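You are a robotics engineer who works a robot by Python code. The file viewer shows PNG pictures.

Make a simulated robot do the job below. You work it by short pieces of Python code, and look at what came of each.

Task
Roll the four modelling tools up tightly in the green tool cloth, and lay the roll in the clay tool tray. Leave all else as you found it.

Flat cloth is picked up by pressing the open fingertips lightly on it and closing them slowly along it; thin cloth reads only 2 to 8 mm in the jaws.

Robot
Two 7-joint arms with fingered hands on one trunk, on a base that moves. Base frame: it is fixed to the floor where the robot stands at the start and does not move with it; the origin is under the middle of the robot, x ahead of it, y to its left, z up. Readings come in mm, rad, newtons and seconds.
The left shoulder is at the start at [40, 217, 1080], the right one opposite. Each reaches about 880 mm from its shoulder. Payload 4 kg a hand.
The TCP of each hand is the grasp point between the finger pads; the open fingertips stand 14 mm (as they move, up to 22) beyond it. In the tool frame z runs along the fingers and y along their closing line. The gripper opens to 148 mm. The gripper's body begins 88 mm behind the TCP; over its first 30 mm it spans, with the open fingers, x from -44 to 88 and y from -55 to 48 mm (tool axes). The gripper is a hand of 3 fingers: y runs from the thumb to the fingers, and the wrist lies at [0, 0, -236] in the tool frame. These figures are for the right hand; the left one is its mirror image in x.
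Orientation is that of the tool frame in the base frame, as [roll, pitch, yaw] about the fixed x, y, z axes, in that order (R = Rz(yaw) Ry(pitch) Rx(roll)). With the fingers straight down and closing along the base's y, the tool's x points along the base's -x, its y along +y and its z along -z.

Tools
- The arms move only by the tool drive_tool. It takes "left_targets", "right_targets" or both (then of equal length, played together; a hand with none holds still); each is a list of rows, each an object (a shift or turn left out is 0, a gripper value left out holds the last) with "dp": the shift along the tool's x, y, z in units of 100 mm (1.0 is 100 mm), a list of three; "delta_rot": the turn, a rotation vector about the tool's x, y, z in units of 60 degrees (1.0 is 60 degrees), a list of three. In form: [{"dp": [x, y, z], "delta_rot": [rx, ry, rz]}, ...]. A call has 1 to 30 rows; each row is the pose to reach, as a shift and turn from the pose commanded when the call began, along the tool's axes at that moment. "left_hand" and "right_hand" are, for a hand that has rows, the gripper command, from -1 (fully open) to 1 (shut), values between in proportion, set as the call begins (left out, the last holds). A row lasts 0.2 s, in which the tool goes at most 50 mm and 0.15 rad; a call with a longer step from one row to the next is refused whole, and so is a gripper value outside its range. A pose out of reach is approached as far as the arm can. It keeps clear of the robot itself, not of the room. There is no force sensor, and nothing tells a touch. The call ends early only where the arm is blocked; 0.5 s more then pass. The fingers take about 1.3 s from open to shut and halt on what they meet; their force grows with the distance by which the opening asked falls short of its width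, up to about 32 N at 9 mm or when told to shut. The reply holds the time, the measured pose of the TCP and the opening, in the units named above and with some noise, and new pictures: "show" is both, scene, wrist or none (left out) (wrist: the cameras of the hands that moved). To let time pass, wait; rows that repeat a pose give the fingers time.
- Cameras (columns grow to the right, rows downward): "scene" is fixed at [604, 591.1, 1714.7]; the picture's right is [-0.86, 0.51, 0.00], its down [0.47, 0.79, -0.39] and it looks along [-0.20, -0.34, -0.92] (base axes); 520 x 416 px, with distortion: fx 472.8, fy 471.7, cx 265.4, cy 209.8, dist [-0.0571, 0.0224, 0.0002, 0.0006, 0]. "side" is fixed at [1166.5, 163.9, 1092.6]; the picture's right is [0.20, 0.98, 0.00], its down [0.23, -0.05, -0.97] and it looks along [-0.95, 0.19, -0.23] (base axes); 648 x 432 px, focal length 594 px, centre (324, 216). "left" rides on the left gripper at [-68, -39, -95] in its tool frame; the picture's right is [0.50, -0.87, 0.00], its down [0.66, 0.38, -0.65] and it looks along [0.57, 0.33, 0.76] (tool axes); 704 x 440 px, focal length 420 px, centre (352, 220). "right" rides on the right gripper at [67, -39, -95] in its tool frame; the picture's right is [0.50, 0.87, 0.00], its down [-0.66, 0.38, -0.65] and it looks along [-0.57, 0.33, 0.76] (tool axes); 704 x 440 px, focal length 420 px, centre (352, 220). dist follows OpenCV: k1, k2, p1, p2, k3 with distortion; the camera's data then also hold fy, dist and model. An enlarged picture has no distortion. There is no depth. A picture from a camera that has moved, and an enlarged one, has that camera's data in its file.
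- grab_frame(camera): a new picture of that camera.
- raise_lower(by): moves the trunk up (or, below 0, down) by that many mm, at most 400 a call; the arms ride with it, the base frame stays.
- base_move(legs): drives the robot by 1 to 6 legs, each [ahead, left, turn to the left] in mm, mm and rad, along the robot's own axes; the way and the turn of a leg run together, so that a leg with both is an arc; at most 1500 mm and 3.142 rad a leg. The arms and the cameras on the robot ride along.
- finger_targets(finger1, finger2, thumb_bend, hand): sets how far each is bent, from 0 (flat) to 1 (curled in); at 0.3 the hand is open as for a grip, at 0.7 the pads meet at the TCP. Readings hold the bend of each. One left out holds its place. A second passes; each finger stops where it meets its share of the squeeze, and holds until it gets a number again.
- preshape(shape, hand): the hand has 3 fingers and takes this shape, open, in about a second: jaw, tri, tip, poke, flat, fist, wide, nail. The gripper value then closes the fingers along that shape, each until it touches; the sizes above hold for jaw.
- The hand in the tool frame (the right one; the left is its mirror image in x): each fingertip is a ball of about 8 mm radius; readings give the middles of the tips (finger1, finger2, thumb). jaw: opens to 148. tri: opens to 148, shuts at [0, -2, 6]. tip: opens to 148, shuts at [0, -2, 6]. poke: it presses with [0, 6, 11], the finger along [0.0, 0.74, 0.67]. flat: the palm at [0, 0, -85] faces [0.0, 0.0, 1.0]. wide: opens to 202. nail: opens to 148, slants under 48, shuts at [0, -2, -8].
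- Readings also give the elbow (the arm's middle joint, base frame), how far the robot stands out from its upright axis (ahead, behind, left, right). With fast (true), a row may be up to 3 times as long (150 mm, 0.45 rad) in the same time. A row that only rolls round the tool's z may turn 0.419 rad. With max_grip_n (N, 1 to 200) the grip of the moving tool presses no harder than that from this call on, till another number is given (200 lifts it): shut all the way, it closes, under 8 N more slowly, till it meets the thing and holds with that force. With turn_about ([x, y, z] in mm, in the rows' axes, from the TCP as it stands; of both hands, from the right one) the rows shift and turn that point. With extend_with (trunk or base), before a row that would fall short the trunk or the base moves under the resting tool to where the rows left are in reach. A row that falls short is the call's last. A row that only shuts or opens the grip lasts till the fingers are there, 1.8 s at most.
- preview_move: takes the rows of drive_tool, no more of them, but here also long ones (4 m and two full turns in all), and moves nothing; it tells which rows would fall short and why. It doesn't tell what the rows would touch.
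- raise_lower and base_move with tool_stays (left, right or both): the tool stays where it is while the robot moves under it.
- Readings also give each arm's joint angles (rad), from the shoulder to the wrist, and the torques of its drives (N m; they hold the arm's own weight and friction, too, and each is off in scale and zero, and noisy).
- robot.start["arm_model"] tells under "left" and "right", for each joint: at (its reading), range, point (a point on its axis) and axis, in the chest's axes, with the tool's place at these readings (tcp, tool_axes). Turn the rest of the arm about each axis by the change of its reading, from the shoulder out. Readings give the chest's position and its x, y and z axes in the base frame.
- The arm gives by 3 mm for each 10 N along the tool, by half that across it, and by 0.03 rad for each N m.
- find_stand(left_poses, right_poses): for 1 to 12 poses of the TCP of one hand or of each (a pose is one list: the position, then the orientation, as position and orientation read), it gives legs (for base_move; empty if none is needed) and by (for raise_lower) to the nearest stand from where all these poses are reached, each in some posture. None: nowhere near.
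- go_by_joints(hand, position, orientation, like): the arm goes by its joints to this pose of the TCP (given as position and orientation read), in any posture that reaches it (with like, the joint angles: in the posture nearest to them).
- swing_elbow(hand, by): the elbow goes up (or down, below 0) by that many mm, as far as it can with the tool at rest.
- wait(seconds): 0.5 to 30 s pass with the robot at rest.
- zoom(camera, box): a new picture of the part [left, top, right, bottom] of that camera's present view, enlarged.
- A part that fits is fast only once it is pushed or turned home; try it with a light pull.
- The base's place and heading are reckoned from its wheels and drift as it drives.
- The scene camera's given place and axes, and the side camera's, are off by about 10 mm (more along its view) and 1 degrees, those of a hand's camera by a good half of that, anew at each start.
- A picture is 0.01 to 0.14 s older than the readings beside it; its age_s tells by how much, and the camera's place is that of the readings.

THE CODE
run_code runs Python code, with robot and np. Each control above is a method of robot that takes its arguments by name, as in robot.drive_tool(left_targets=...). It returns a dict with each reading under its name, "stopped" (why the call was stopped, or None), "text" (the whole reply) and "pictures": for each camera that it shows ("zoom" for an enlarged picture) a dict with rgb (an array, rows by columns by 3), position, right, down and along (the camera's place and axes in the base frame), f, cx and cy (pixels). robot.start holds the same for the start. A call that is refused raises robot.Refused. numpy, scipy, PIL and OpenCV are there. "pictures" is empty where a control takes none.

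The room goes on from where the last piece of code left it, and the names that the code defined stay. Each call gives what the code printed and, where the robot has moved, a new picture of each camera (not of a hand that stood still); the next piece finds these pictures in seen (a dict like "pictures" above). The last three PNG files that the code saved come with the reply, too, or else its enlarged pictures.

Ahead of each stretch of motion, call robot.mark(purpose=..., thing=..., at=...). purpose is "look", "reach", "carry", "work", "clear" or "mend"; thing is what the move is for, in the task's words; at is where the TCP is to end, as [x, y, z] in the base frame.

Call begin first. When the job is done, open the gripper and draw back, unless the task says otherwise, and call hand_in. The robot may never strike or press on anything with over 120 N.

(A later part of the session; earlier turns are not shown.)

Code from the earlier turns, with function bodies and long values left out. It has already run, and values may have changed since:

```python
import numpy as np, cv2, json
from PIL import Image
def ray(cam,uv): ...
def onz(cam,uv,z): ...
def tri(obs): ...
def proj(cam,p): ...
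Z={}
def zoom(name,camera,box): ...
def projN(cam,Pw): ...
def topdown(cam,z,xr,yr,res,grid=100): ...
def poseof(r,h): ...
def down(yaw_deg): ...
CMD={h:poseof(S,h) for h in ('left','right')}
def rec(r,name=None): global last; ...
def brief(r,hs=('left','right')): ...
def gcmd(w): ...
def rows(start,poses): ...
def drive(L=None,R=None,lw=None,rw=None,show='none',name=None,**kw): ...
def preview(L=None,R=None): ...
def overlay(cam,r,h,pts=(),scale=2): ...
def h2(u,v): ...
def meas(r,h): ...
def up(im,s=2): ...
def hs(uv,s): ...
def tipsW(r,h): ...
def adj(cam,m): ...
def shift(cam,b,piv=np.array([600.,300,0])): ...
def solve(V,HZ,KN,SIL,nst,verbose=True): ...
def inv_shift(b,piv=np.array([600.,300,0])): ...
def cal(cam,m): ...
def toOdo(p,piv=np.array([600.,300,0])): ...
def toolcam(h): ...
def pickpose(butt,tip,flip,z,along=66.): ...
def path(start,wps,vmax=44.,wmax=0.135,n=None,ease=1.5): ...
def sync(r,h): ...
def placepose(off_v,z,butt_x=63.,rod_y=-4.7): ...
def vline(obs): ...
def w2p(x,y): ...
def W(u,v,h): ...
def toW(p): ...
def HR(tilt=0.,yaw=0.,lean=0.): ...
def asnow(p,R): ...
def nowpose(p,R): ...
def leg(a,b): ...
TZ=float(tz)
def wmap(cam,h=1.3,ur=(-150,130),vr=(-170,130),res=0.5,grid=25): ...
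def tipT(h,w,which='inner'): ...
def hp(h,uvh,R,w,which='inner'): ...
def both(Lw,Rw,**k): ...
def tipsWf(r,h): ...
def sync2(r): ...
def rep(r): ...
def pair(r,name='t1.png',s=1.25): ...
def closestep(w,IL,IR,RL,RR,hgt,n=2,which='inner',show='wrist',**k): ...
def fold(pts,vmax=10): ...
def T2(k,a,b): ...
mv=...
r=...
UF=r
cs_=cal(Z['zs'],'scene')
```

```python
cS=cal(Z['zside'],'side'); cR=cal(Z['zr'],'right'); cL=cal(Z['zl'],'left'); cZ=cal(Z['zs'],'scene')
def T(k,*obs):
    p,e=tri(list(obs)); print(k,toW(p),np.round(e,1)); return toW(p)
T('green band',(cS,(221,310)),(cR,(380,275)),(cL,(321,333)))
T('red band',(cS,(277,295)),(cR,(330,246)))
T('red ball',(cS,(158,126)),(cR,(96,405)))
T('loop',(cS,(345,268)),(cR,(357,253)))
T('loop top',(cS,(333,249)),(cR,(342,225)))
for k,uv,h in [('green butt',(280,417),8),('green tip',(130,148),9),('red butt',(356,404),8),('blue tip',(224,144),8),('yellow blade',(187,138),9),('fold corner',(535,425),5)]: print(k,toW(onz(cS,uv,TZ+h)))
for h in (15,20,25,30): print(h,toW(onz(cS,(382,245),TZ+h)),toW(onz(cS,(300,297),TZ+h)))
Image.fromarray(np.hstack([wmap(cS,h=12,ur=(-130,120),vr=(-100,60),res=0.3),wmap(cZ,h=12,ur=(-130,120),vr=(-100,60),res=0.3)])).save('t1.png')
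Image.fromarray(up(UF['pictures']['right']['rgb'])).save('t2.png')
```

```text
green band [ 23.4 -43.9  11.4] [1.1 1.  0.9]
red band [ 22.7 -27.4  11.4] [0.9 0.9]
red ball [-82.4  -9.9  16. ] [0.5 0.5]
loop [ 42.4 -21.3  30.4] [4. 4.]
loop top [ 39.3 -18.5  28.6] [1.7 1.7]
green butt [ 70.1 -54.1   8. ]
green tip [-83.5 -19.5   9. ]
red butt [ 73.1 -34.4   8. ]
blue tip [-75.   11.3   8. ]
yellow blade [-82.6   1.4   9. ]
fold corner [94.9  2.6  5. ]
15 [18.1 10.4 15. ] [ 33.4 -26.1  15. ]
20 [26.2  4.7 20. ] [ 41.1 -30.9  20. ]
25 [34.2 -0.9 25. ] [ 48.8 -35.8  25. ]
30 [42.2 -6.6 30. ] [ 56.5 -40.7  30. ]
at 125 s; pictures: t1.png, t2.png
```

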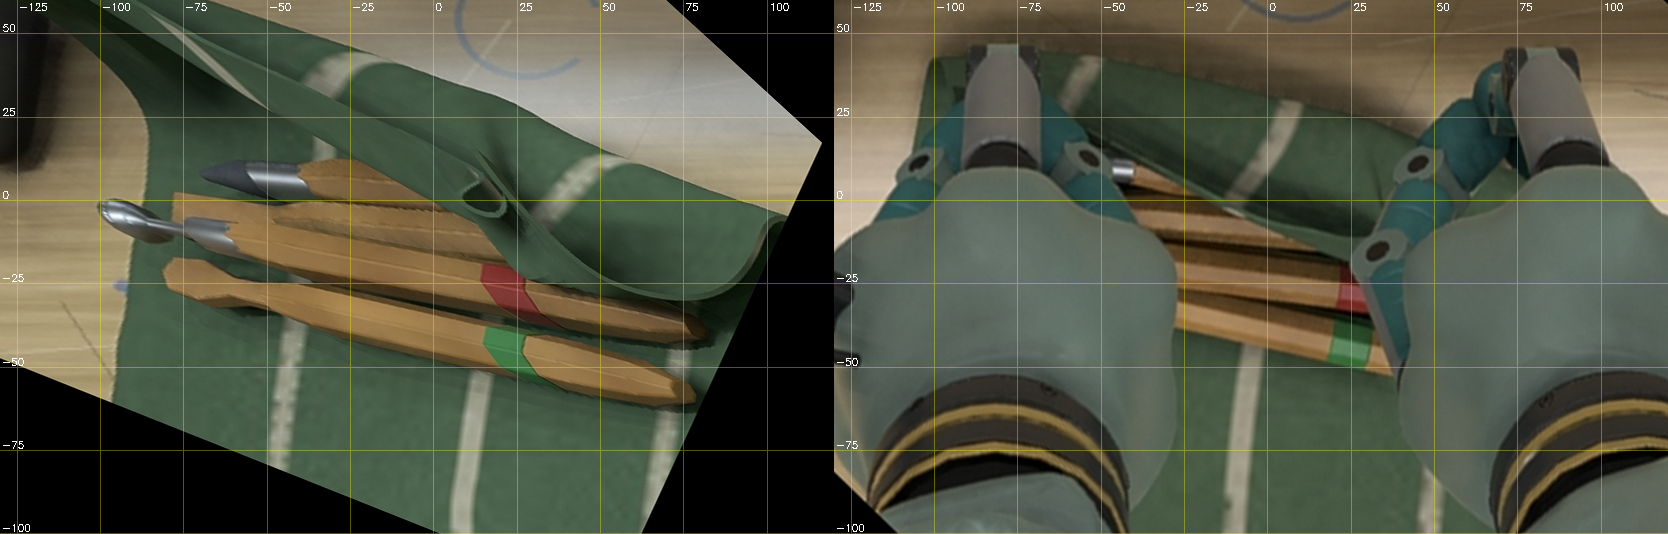

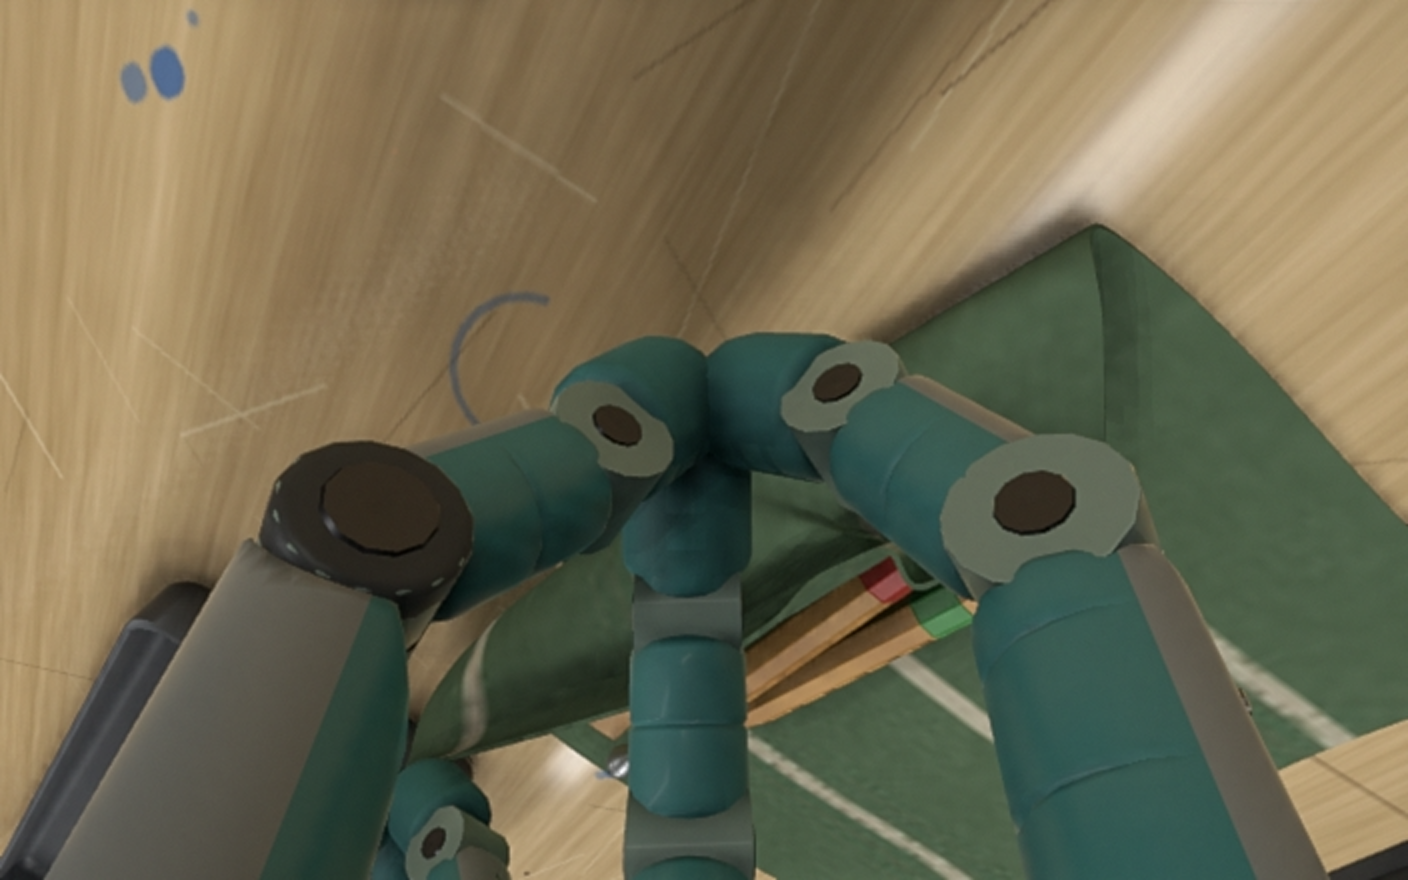

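```python
sync2(UF)
Rp=HR(28,-2.5); wP=48
wps=[hp('right',(52,-20,66),HR(20),wP,'pair'),hp('right',(20,-66,42),HR(26,-2),wP,'pair'),hp('right',(14,-71,13.2),Rp,wP,'pair')+(14,)]
Ra=path(CMD['right'],wps,vmax=28)
Rb=path(Ra[-1],[hp('right',(14,-36,13.0),Rp,wP,'pair')],vmax=6)
pv=robot.preview_move(right_targets=rows(CMD['right'],Ra+Rb)); print(len(Ra),len(Rb),pv['text'].split('\n')[0])
if 'every row' in pv['text']:
    robot.mark(purpose='mend',thing='modelling tools',at=Rb[-1][0].tolist())
    r=drive(R=Ra,rw=wP,show='wrist',name='prepush'); print(toW(meas(r,'right')[0]),toW(CMD['right'][0]),tipsWf(r,'right'))
    Image.fromarray(up(r['pictures']['right']['rgb'])).save('t1.png')
```

```text
8 8 every row is in reach
[ 14.2 -57.8  24.8] [ 14.7 -59.7  26. ] [[ 41.7 -70.4  11.1]
 [-13.4 -67.9  12.1]
 [ 16.5 -27.5  34. ]]
at 127 s; pictures: scene, right, side, t1.png
```

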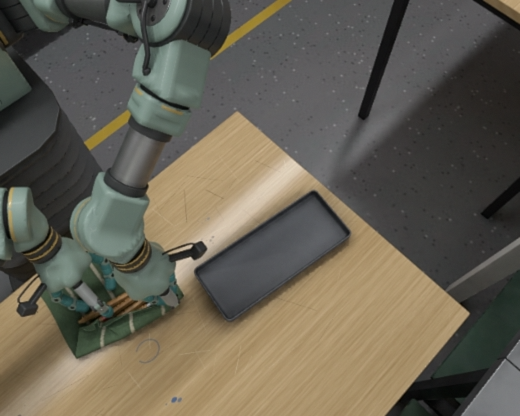

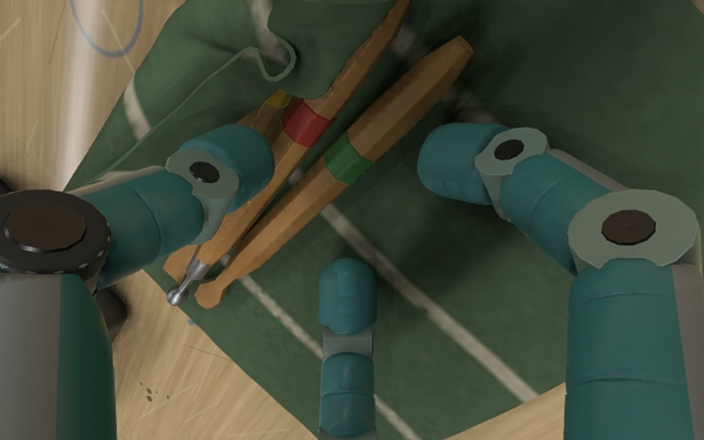

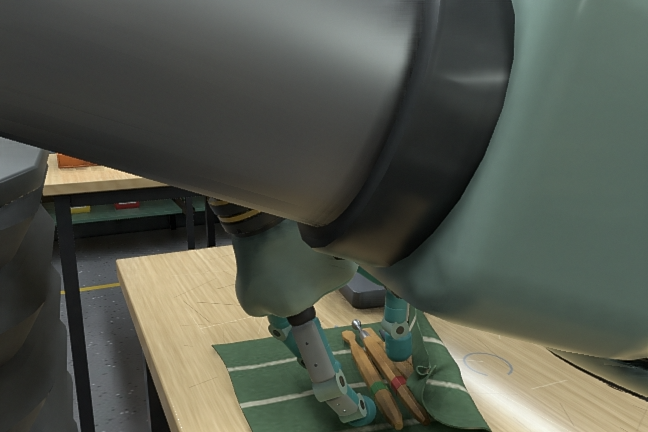

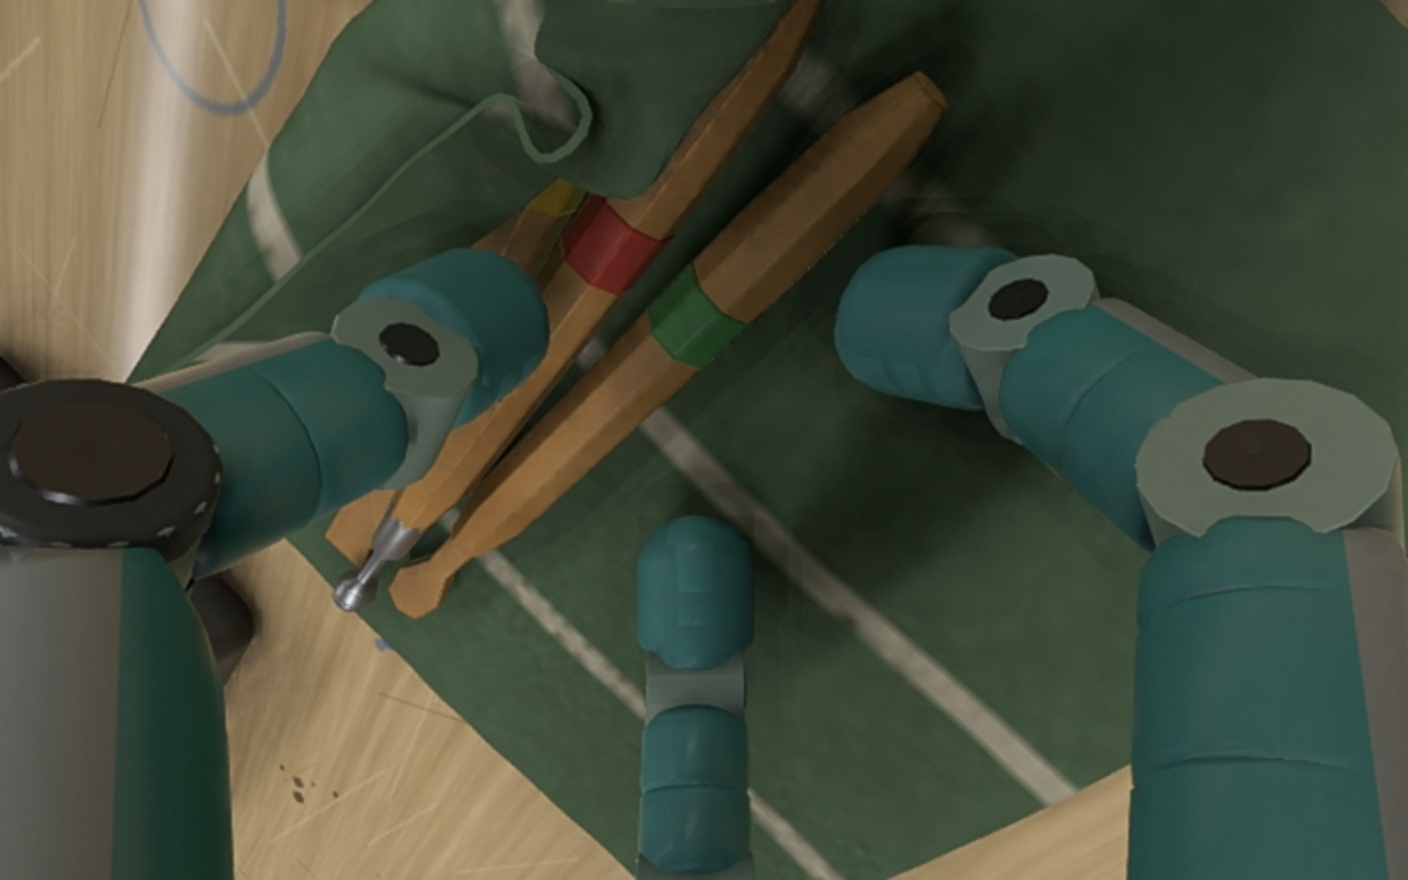

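```python
fl=robot.grab_frame(camera='left'); fr=robot.grab_frame(camera='right')
Image.fromarray(np.hstack([up(fl['pictures']['left']['rgb'],1.25),up(fr['pictures']['right']['rgb'],1.25)])).save('t1.png')
z1=zoom('zs','scene',[50,240,220,390]); z2=zoom('zd','side',[310,280,520,432])
print(fr['text'][:1500])
```

```text
taken
at 127 s; pictures: t1.png, zs.png, zd.png
```

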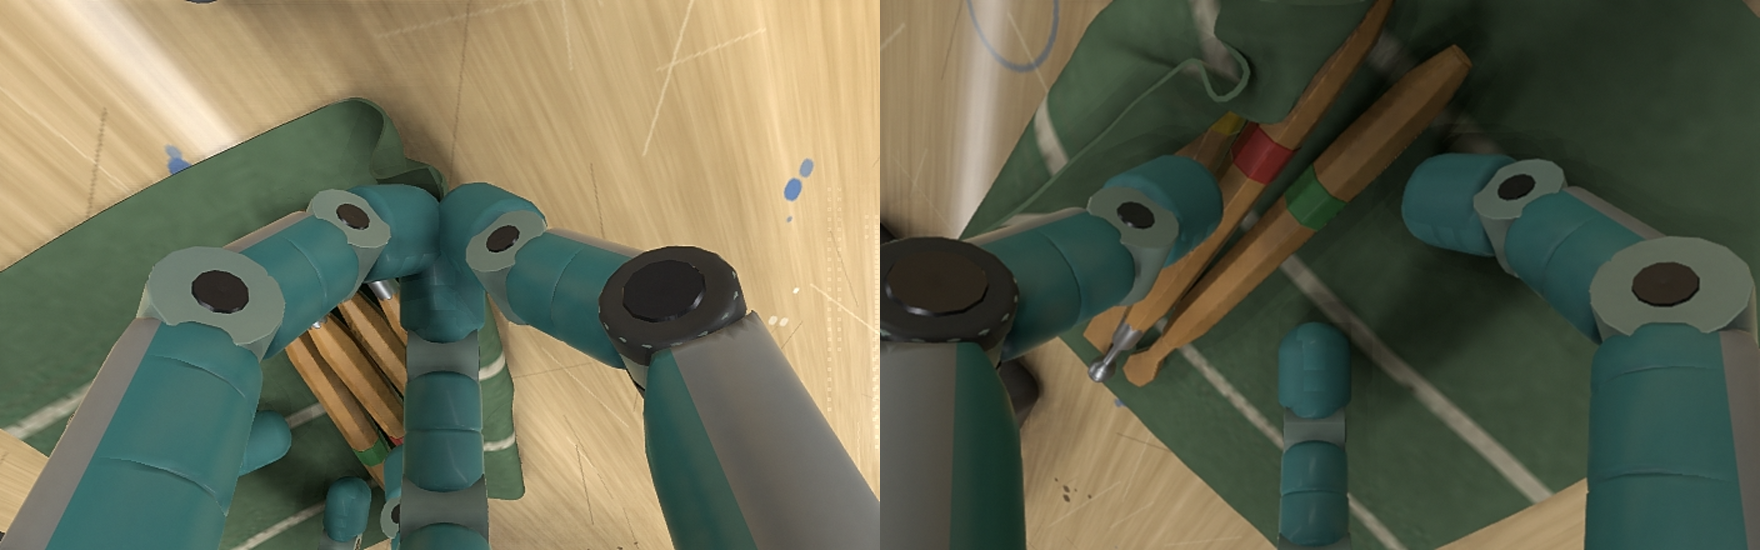

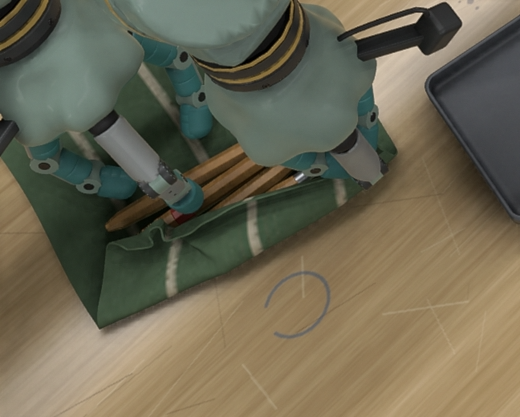

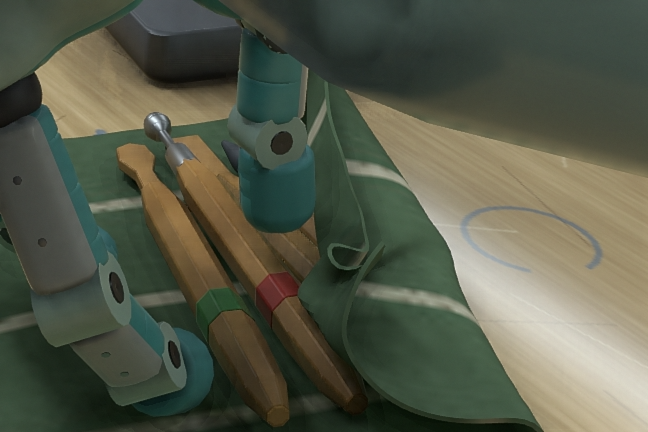

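```python
print(toW(CMD['right'][0]), toW(CMD['left'][0]), wP)
tg=hp('right',(14,-36,13.5),Rp,wP,'pair')
Rb=path(CMD['right'],[tg],vmax=6)
print(len(Rb),[toW(p).round(1).tolist() for p,_ in Rb])
robot.mark(purpose='mend',thing='modelling tools',at=[float(x) for x in tg[0]])
r=drive(R=Rb,show='wrist',name='push1')
print(r['text'][:300]); print(tipsWf(r,'right').round(1))
fl=robot.grab_frame(camera='left')
Image.fromarray(np.hstack([up(fl['pictures']['left']['rgb'],1.25),up(r['pictures']['right']['rgb'],1.25)])).save('t1.png')
z1=zoom('zs','scene',[50,240,220,390]); z2=zoom('zd','side',[310,280,520,432])
```

```text
[ 14.7 -59.7  26. ] [-78.5  38.2  67.5] 48
8 [[14.7, -57.9, 26.0], [14.7, -53.0, 26.1], [14.7, -47.6, 26.1], [14.7, -42.2, 26.2], [14.7, -36.8, 26.2], [14.7, -31.4, 26.2], [14.7, -26.5, 26.3], [14.7, -24.7, 26.3]]
time_s: 129.0
left_position: [640.2, 358.3, 916.9]
left_orientation: [-2.89, -0.002, 0.214]
left_grip_width: 0.0
left_shape: jaw
left_bend: [0.7, 0.71, 0.7]
left_fingertips: [[-5.7, 5.0, 5.5], [5.8, 3.1, 5.7], [0.9, -6.3, 7.3]]
left_joint angles: [1.997, 0.293, -2.276, 1.902, -1.911, 1.056, 1.309]
l
[[ 42.9 -37.6  12.2]
 [-12.2 -35.1  13.1]
 [ 17.7   5.3  34.9]]
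at 130 s; pictures: scene, right, side, t1.png, zs.png, zd.png
```

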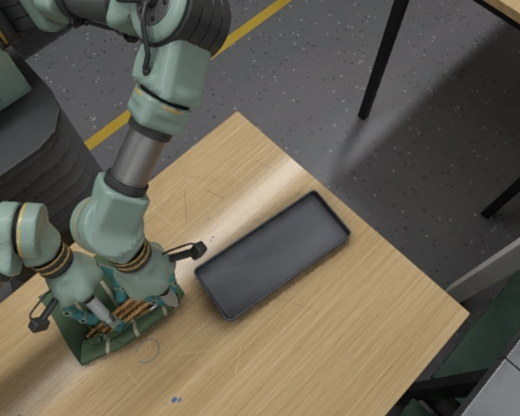

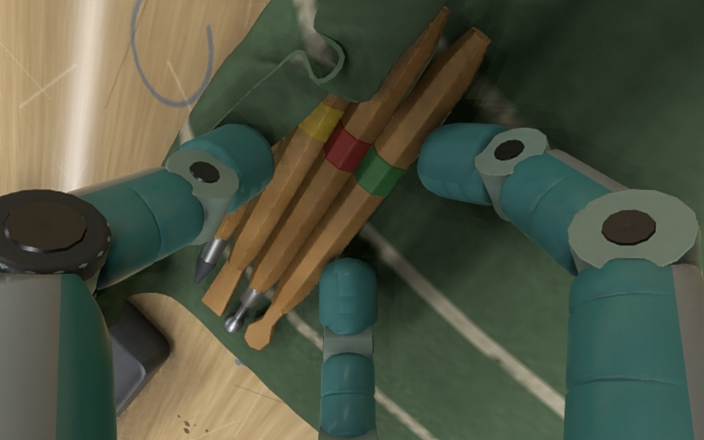

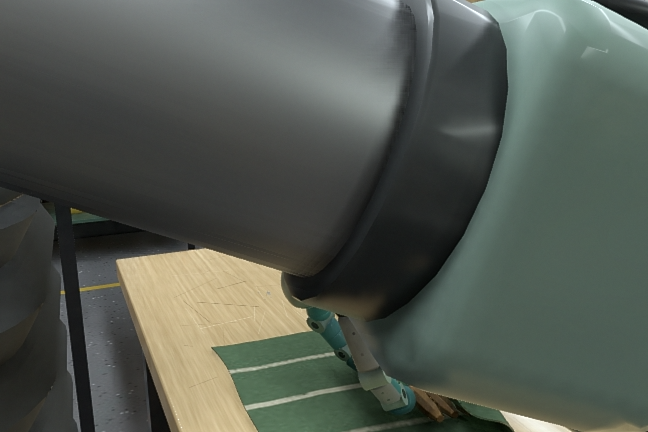

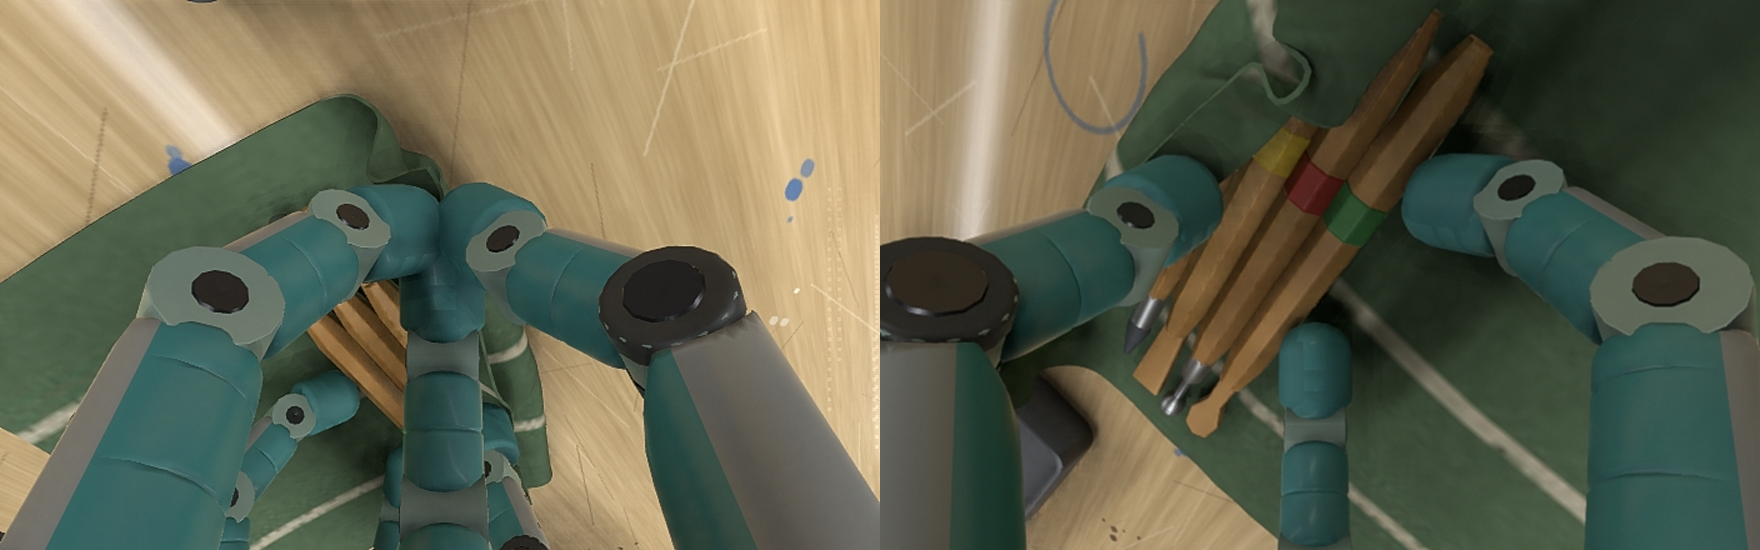

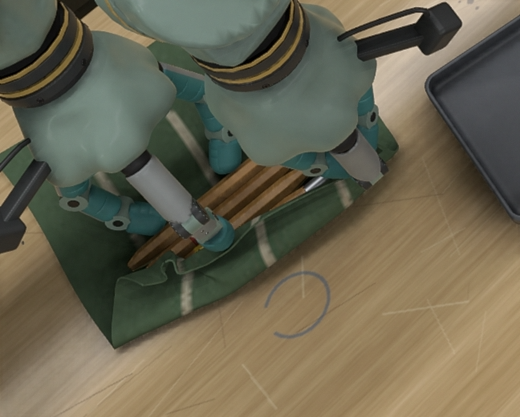

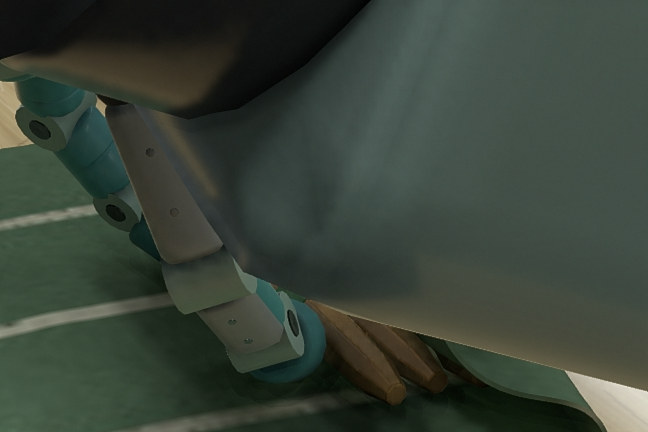

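```python
cr=cal(r['pictures']['right'],'right'); 
zs=robot.zoom(camera='scene',box=[20,240,220,400])['pictures']['zoom']; zd=robot.zoom(camera='side',box=[190,280,520,432])['pictures']['zoom']
cs=cal(zs,'scene'); cd=cal(zd,'side')
a=wmap(cr,h=7.5,res=0.5); b=wmap(cs,h=1.3,res=0.5); c=wmap(cd,h=1.3,res=0.5)
Image.fromarray(np.hstack([a,b,c])).save('t1.png')
Image.fromarray(up(r['pictures']['right']['rgb'],2)).save('t2.png')
Image.fromarray(up(zs['rgb'],2)).save('t3.png')
```

```text
at 130 s; pictures: t1.png, t2.png, t3.png
```

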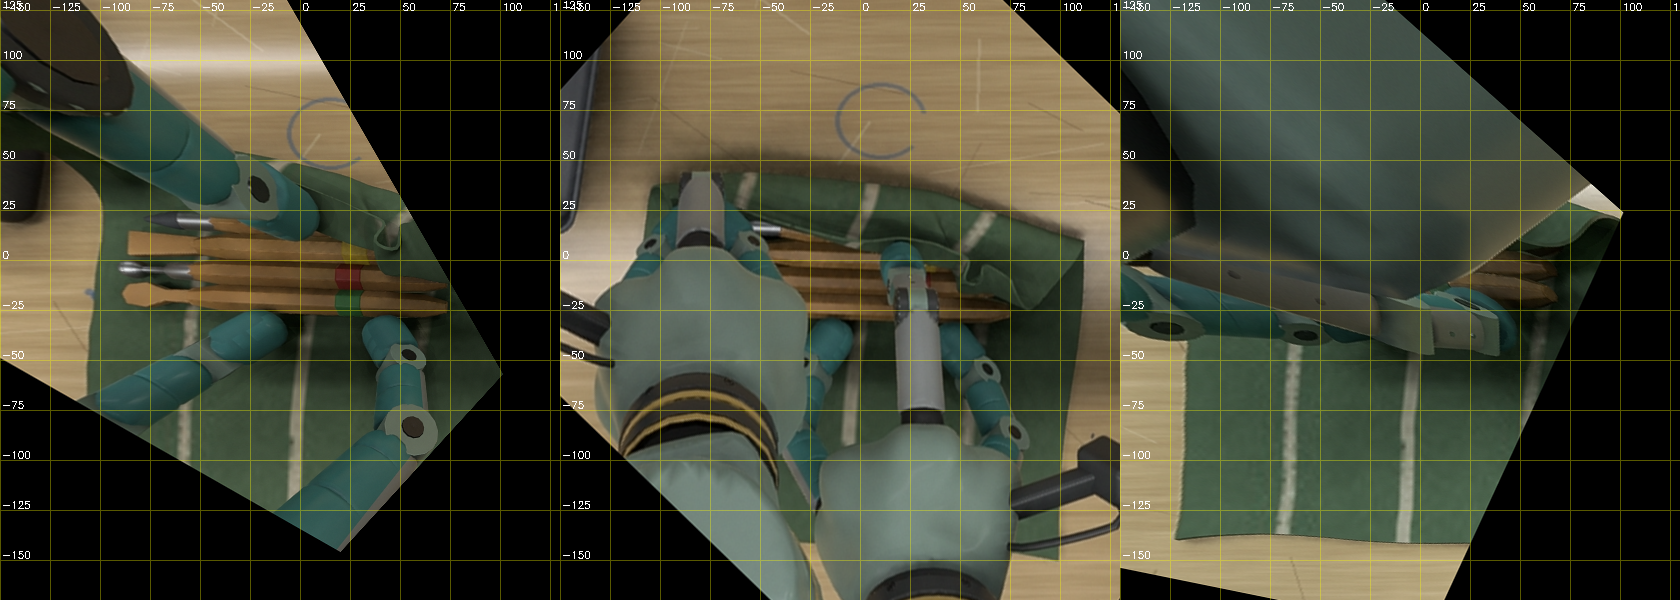

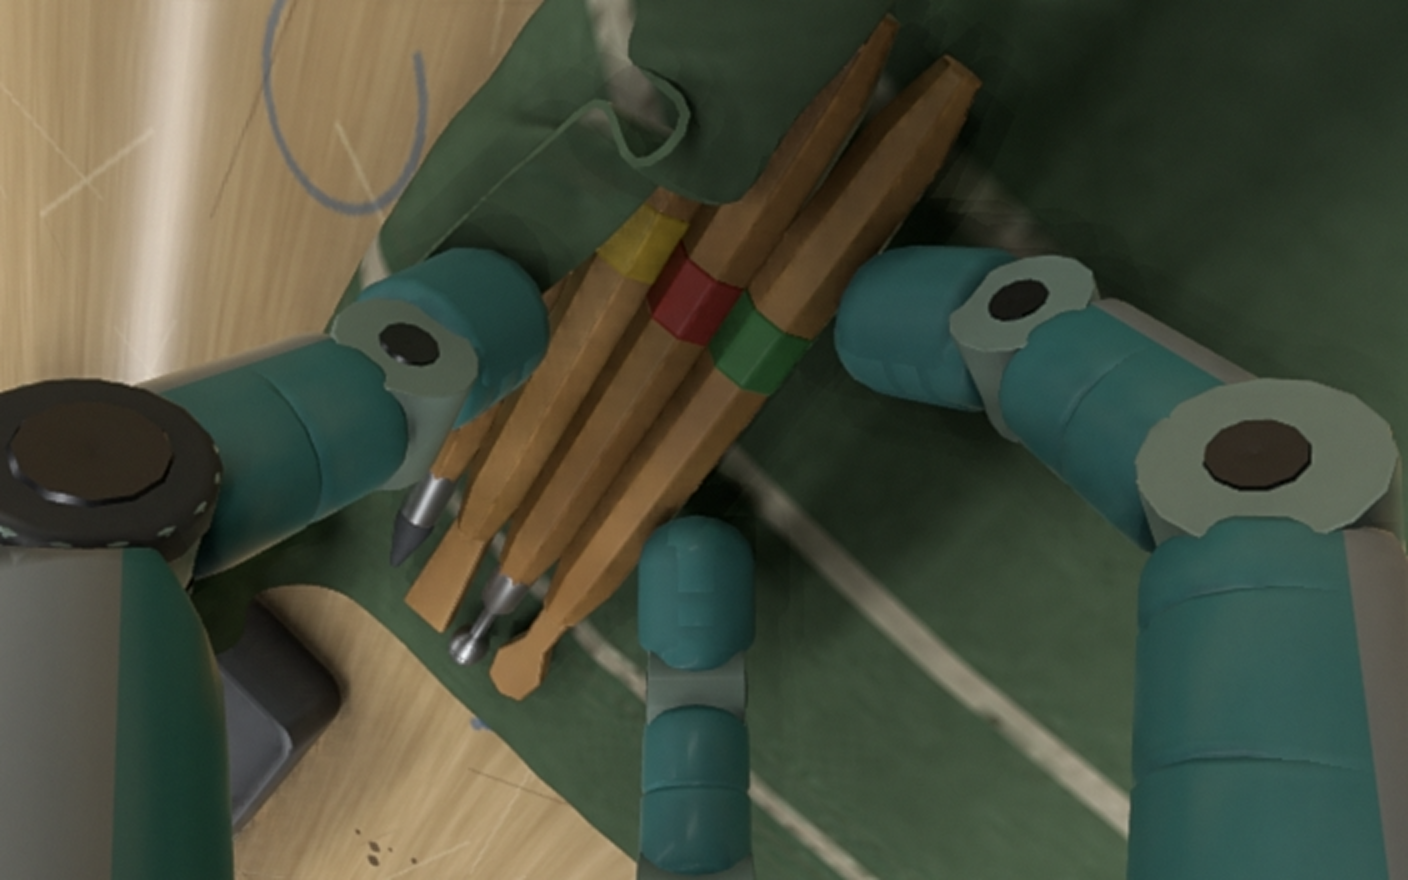

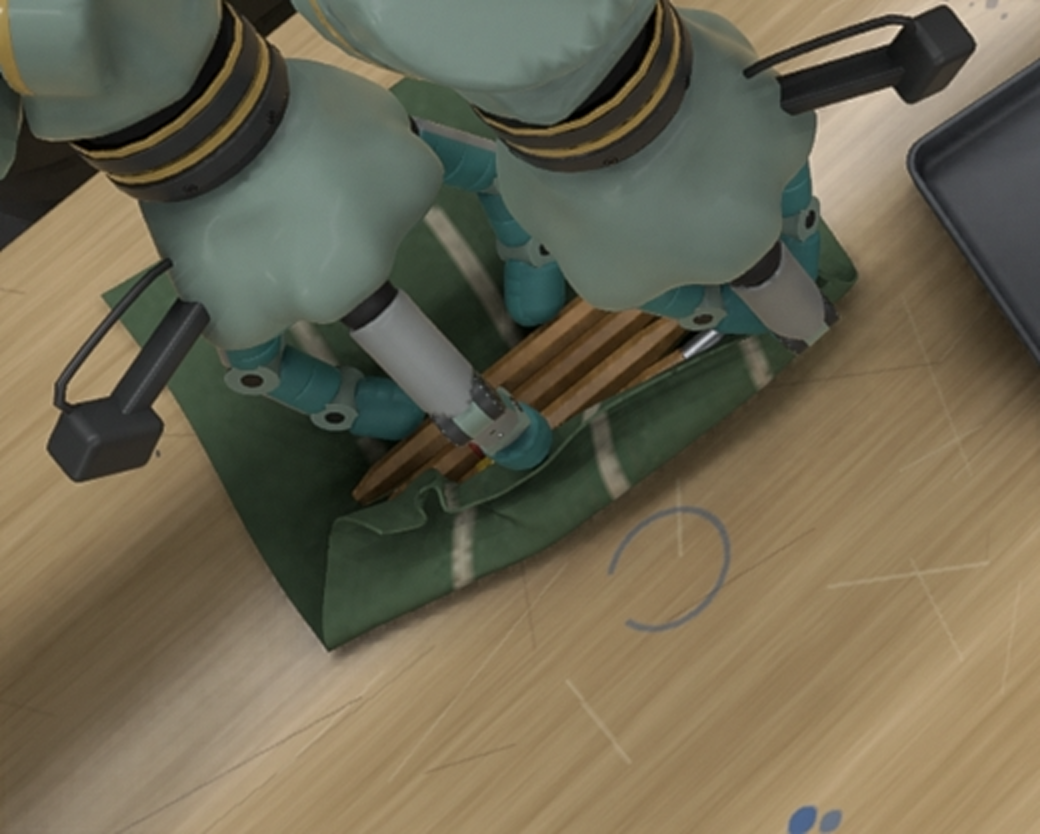

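```python
za=robot.zoom(camera='scene',box=[70,310,170,380])['pictures']['zoom']; ca=cal(za,'scene')
zb=robot.zoom(camera='right',box=[160,0,400,150])['pictures']['zoom']; cb=cal(zb,'right')
zl=robot.zoom(camera='left',box=[200,50,480,225])['pictures']['zoom']; cl=cal(zl,'left')
print(za['rgb'].shape,zb['rgb'].shape)
def gam(im,g=0.7): return (255*(im/255.)**g).astype(np.uint8)
Image.fromarray(up(gam(za['rgb']),2)).save('t1.png'); Image.fromarray(up(gam(zb['rgb']),2)).save('t2.png'); Image.fromarray(up(gam(zl['rgb']),2)).save('t3.png')
```

```text
(417, 520, 3) (440, 704, 3)
at 130 s; pictures: t1.png, t2.png, t3.png
```

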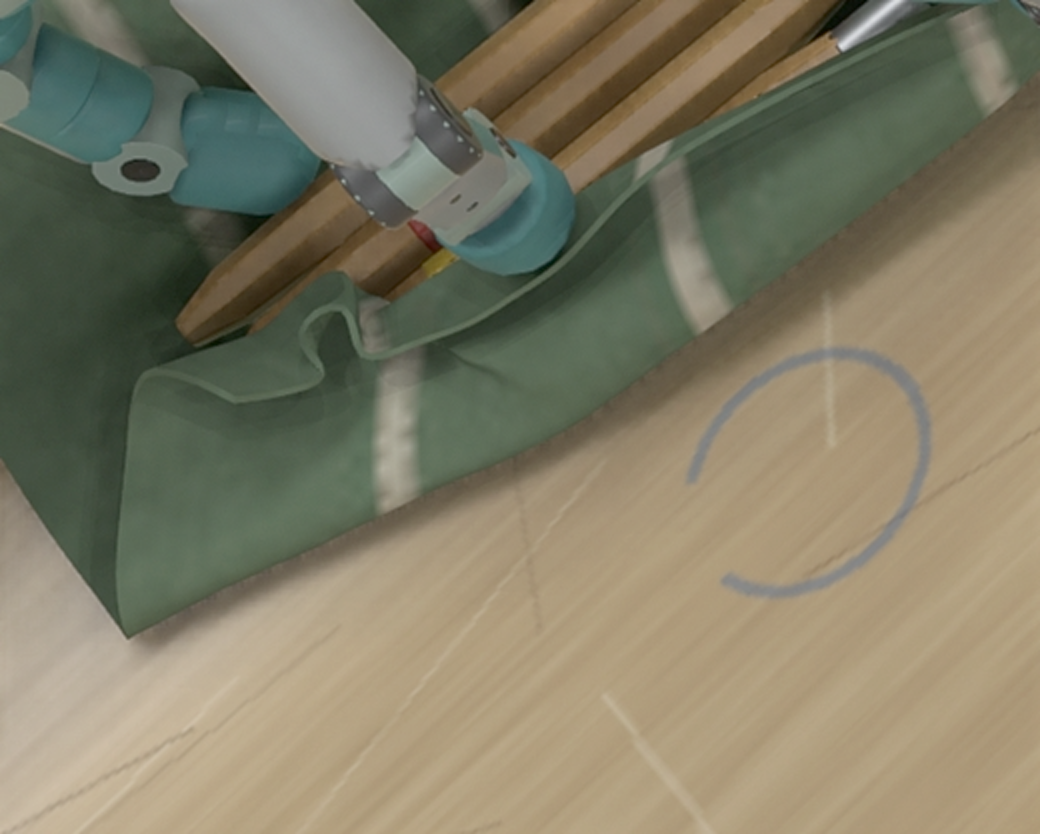

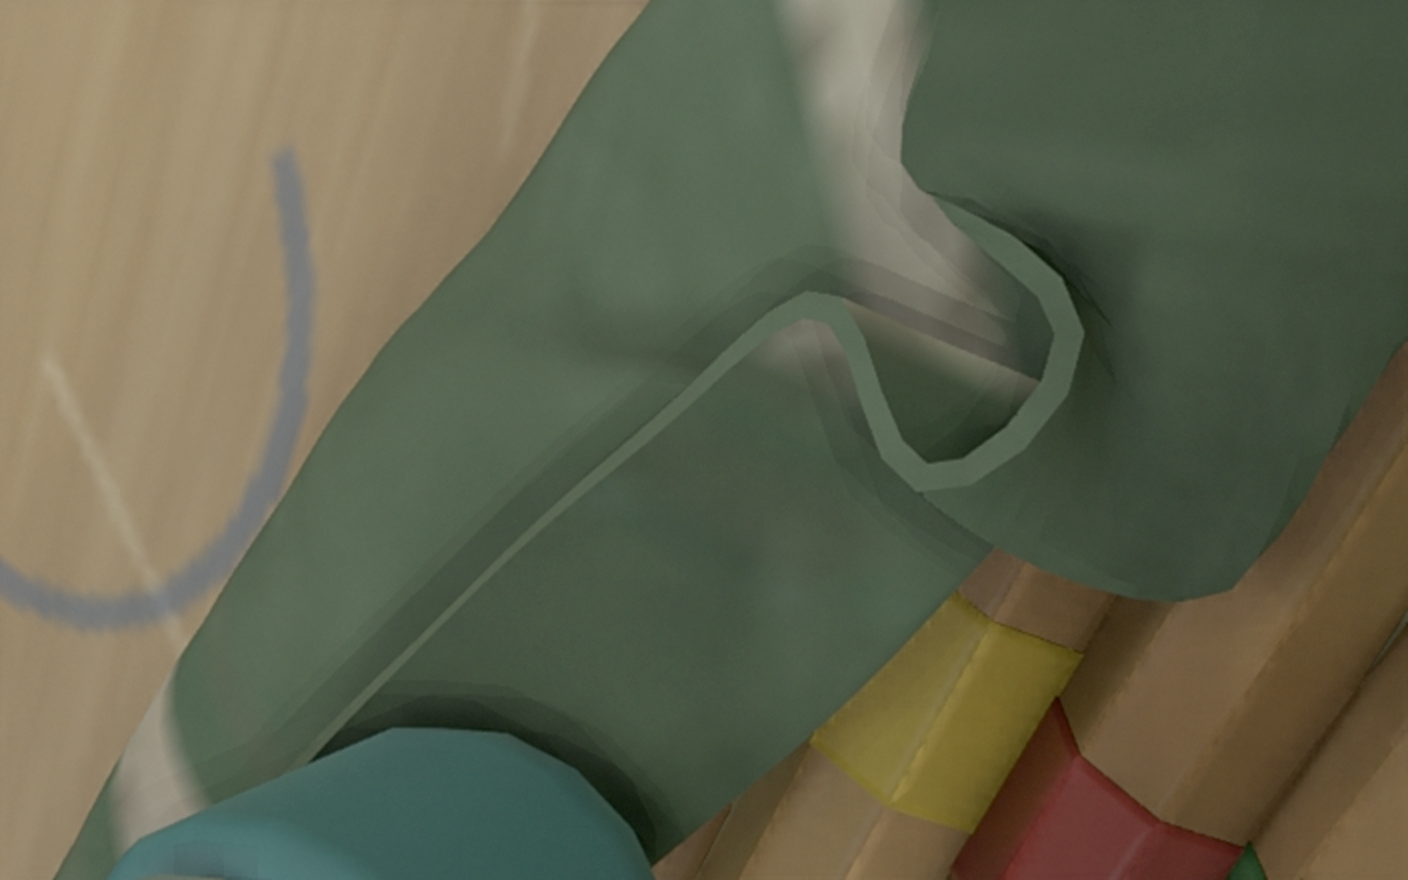

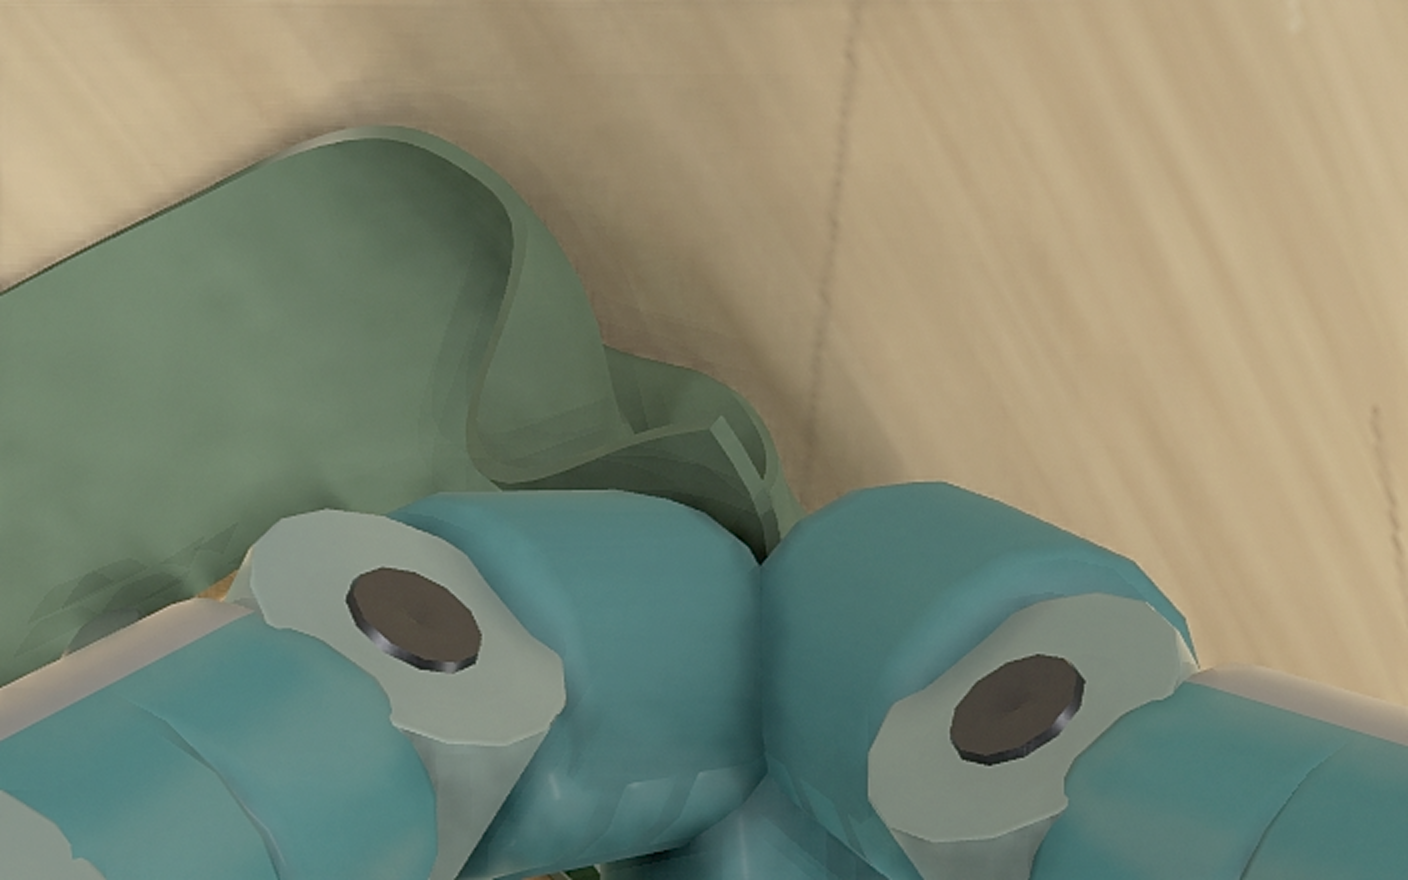

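```python
T2('bend',(372,355),(812,303)); T2('loop front',(345,308),(925,478)); T2('loop right',(303,335),(1068,335))
# edge points by epipolar matching
pa=np.array([(372,355),(420,342),(470,323),(520,294),(560,260),(600,222),(640,180),(680,143)],float)
def dens(P,n=200):
    t=np.linspace(0,len(P)-1,n); return np.c_[np.interp(t,range(len(P)),P[:,0]),np.interp(t,range(len(P)),P[:,1])]
for q in [(760,333),(680,405),(580,495),(480,588),(400,662),(310,755)]:
    best=None
    for a_ in dens(pa):
        p,e=tri([(ca,h2(*a_)),(cb,h2(*q))])
        s=np.sum(np.abs(e))
        if best is None or s<best[0]: best=(s,toW(p),a_)
    print(q,np.round(best[0],2),best[1],best[2].round())
for nm,q in [('corner',(237,402)),('front fold side',(140,380)),('rear fold side',(128,635)),('midstripe end',(660,160)),('leftstripe end',(960,15))]:
    print(nm,[toW(onz(ca,h2(*q),TZ+h)).round(0).tolist() for h in (3,15,25,35,45,55)])
print(toW(ca['position']),toW(cb['position']))
```

```text
bend [49.3  9.6 28.3] [0.1 0.1]
loop front [47.4  0.8 31. ] [0.3 0.3]
loop right [55.3 -1.3 29.2] [0.5 0.5]
(760, 333) 0.01 [46.8 11.1 28.5] [389. 350.]
(680, 405) 0.01 [41.5 13.7 27.6] [425. 340.]
(580, 495) 0.03 [35.  16.5 27.8] [465. 325.]
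(480, 588) 0.06 [28.8 18.6 29.5] [498. 307.]
(400, 662) 0.08 [24.1 20.  31.5] [522. 292.]
(310, 755) 0.07 [18.5 21.1 34.3] [548. 270.]
corner [[75.0, -9.0, 3.0], [73.0, -5.0, 15.0], [71.0, -1.0, 25.0], [69.0, 2.0, 35.0], [68.0, 6.0, 45.0], [66.0, 9.0, 55.0]]
front fold side [[85.0, -24.0, 3.0], [83.0, -19.0, 15.0], [81.0, -16.0, 25.0], [79.0, -12.0, 35.0], [77.0, -9.0, 45.0], [75.0, -5.0, 55.0]]
rear fold side [[111.0, 10.0, 3.0], [109.0, 14.0, 15.0], [107.0, 17.0, 25.0], [105.0, 20.0, 35.0], [102.0, 23.0, 45.0], [100.0, 27.0, 55.0]]
midstripe end [[-4.0, 10.0, 3.0], [-5.0, 13.0, 15.0], [-6.0, 17.0, 25.0], [-7.0, 20.0, 35.0], [-8.0, 23.0, 45.0], [-8.0, 26.0, 55.0]]
leftstripe end [[-59.0, 27.0, 3.0], [-59.0, 30.0, 15.0], [-60.0, 33.0, 25.0], [-60.0, 36.0, 35.0], [-60.0, 39.0, 45.0], [-60.0, 42.0, 55.0]]
[-70.3 285.  869.8] [ 86.7 -35.8 124.3]
at 130 s; pictures: none, as the robot has not moved
```

```python
wB=26; Rbite=HR(0,-6,12)
pa_=hp('right',(17,2.5,49),HR(24,-3,2),48,'thumb')
Ra=path(CMD['right'],[hp('right',(17.5,2.5,40),HR(27,-2.5,0),48,'thumb'),pa_],vmax=12,ease=0.8)
tgt=hp('right',(14,16,29.0),Rbite,wB,'mid')
Rc=path(pa_,[hp('right',(16,20,54),HR(12,-5,8),wB,'thumb'),hp('right',(16,36,47),HR(3,-6,11),wB,'thumb'),tgt+(9,)],vmax=16,ease=1.2)
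for p,R in Ra: print('a',[toW(p+R.apply(tipT('right',48,k))).round(0).tolist() for k in('inner','outer','thumb')])
for p,R in Rc: print('c',[toW(p+R.apply(tipT('right',wB,k))).round(0).tolist() for k in('inner','outer','thumb')])
preview(R=Ra+Rc);
```

```text
a [[-12.0, -38.0, 17.0], [43.0, -41.0, 16.0], [17.0, 3.0, 39.0]]
a [[-13.0, -40.0, 26.0], [42.0, -42.0, 24.0], [18.0, 2.0, 45.0]]
a [[-14.0, -40.0, 31.0], [41.0, -43.0, 28.0], [17.0, 3.0, 49.0]]
c [[-4.0, -31.0, 37.0], [32.0, -33.0, 35.0], [16.0, -3.0, 48.0]]
c [[-5.0, -20.0, 47.0], [31.0, -22.0, 42.0], [16.0, 9.0, 53.0]]
c [[-6.0, -7.0, 51.0], [30.0, -10.0, 45.0], [16.0, 22.0, 53.0]]
c [[-5.0, 6.0, 50.0], [30.0, 2.0, 43.0], [16.0, 35.0, 49.0]]
c [[-5.0, 7.0, 44.0], [30.0, 4.0, 37.0], [16.0, 37.0, 40.0]]
c [[-5.0, 7.0, 36.0], [31.0, 4.0, 29.0], [16.0, 37.0, 32.0]]
c [[-5.0, 7.0, 33.0], [31.0, 4.0, 25.0], [16.0, 37.0, 29.0]]
every row is in reach
right fingertips at the last pose, as now bent (base frame): [[765.0, 344.0, 872.0], [711.0, 338.0, 883.0], [732.0, 389.0, 877.0]]
at 130 s; pictures: scene, side
```

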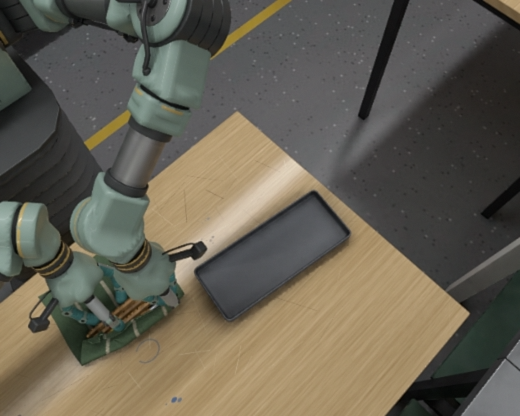

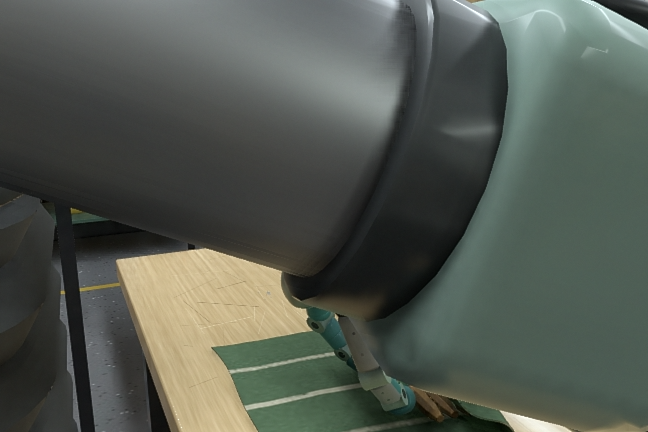

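```python
robot.mark(purpose='mend',thing='green tool cloth',at=[float(x) for x in tgt[0]])
r=drive(R=Ra)
r=drive(R=Rc,rw=wB,show='wrist',name='astride')
print(r['stopped'],r['right_grip_width'],tipsWf(r,'right').round(1), toW(meas(r,'right')[0])-toW(CMD['right'][0]))
def look(r=None,boxs=[50,260,200,390],s=1.25):
    ims={}
    for h in ('left','right'):
        ims[h]=r['pictures'][h] if (r is not None and h in r['pictures']) else robot.grab_frame(camera=h)['pictures'][h]
    Image.fromarray(np.hstack([up(gam(ims[h]['rgb'],.85),s) for h in ('left','right')])).save('t1.png')
    a=robot.zoom(camera='scene',box=boxs)['pictures']['zoom']; b=robot.zoom(camera='side',box=[330,290,540,432])['pictures']['zoom']
    Image.fromarray(up(gam(a['rgb'],.8),2)).save('t2.png'); Image.fromarray(up(gam(b['rgb'],.8),2)).save('t3.png')
    ims['scene']=a; ims['side']=b
    return {k:cal(v,k) for k,v in ims.items()}
C=look(r)
```

```text
None 25.4 [[30.5  5.3 25.1]
 [-4.7  9.1 31.9]
 [16.9 37.  27.4]] [ 0.1  0.6 -0.7]
at 133 s; pictures: scene, right, side, t1.png, t2.png, t3.png
```

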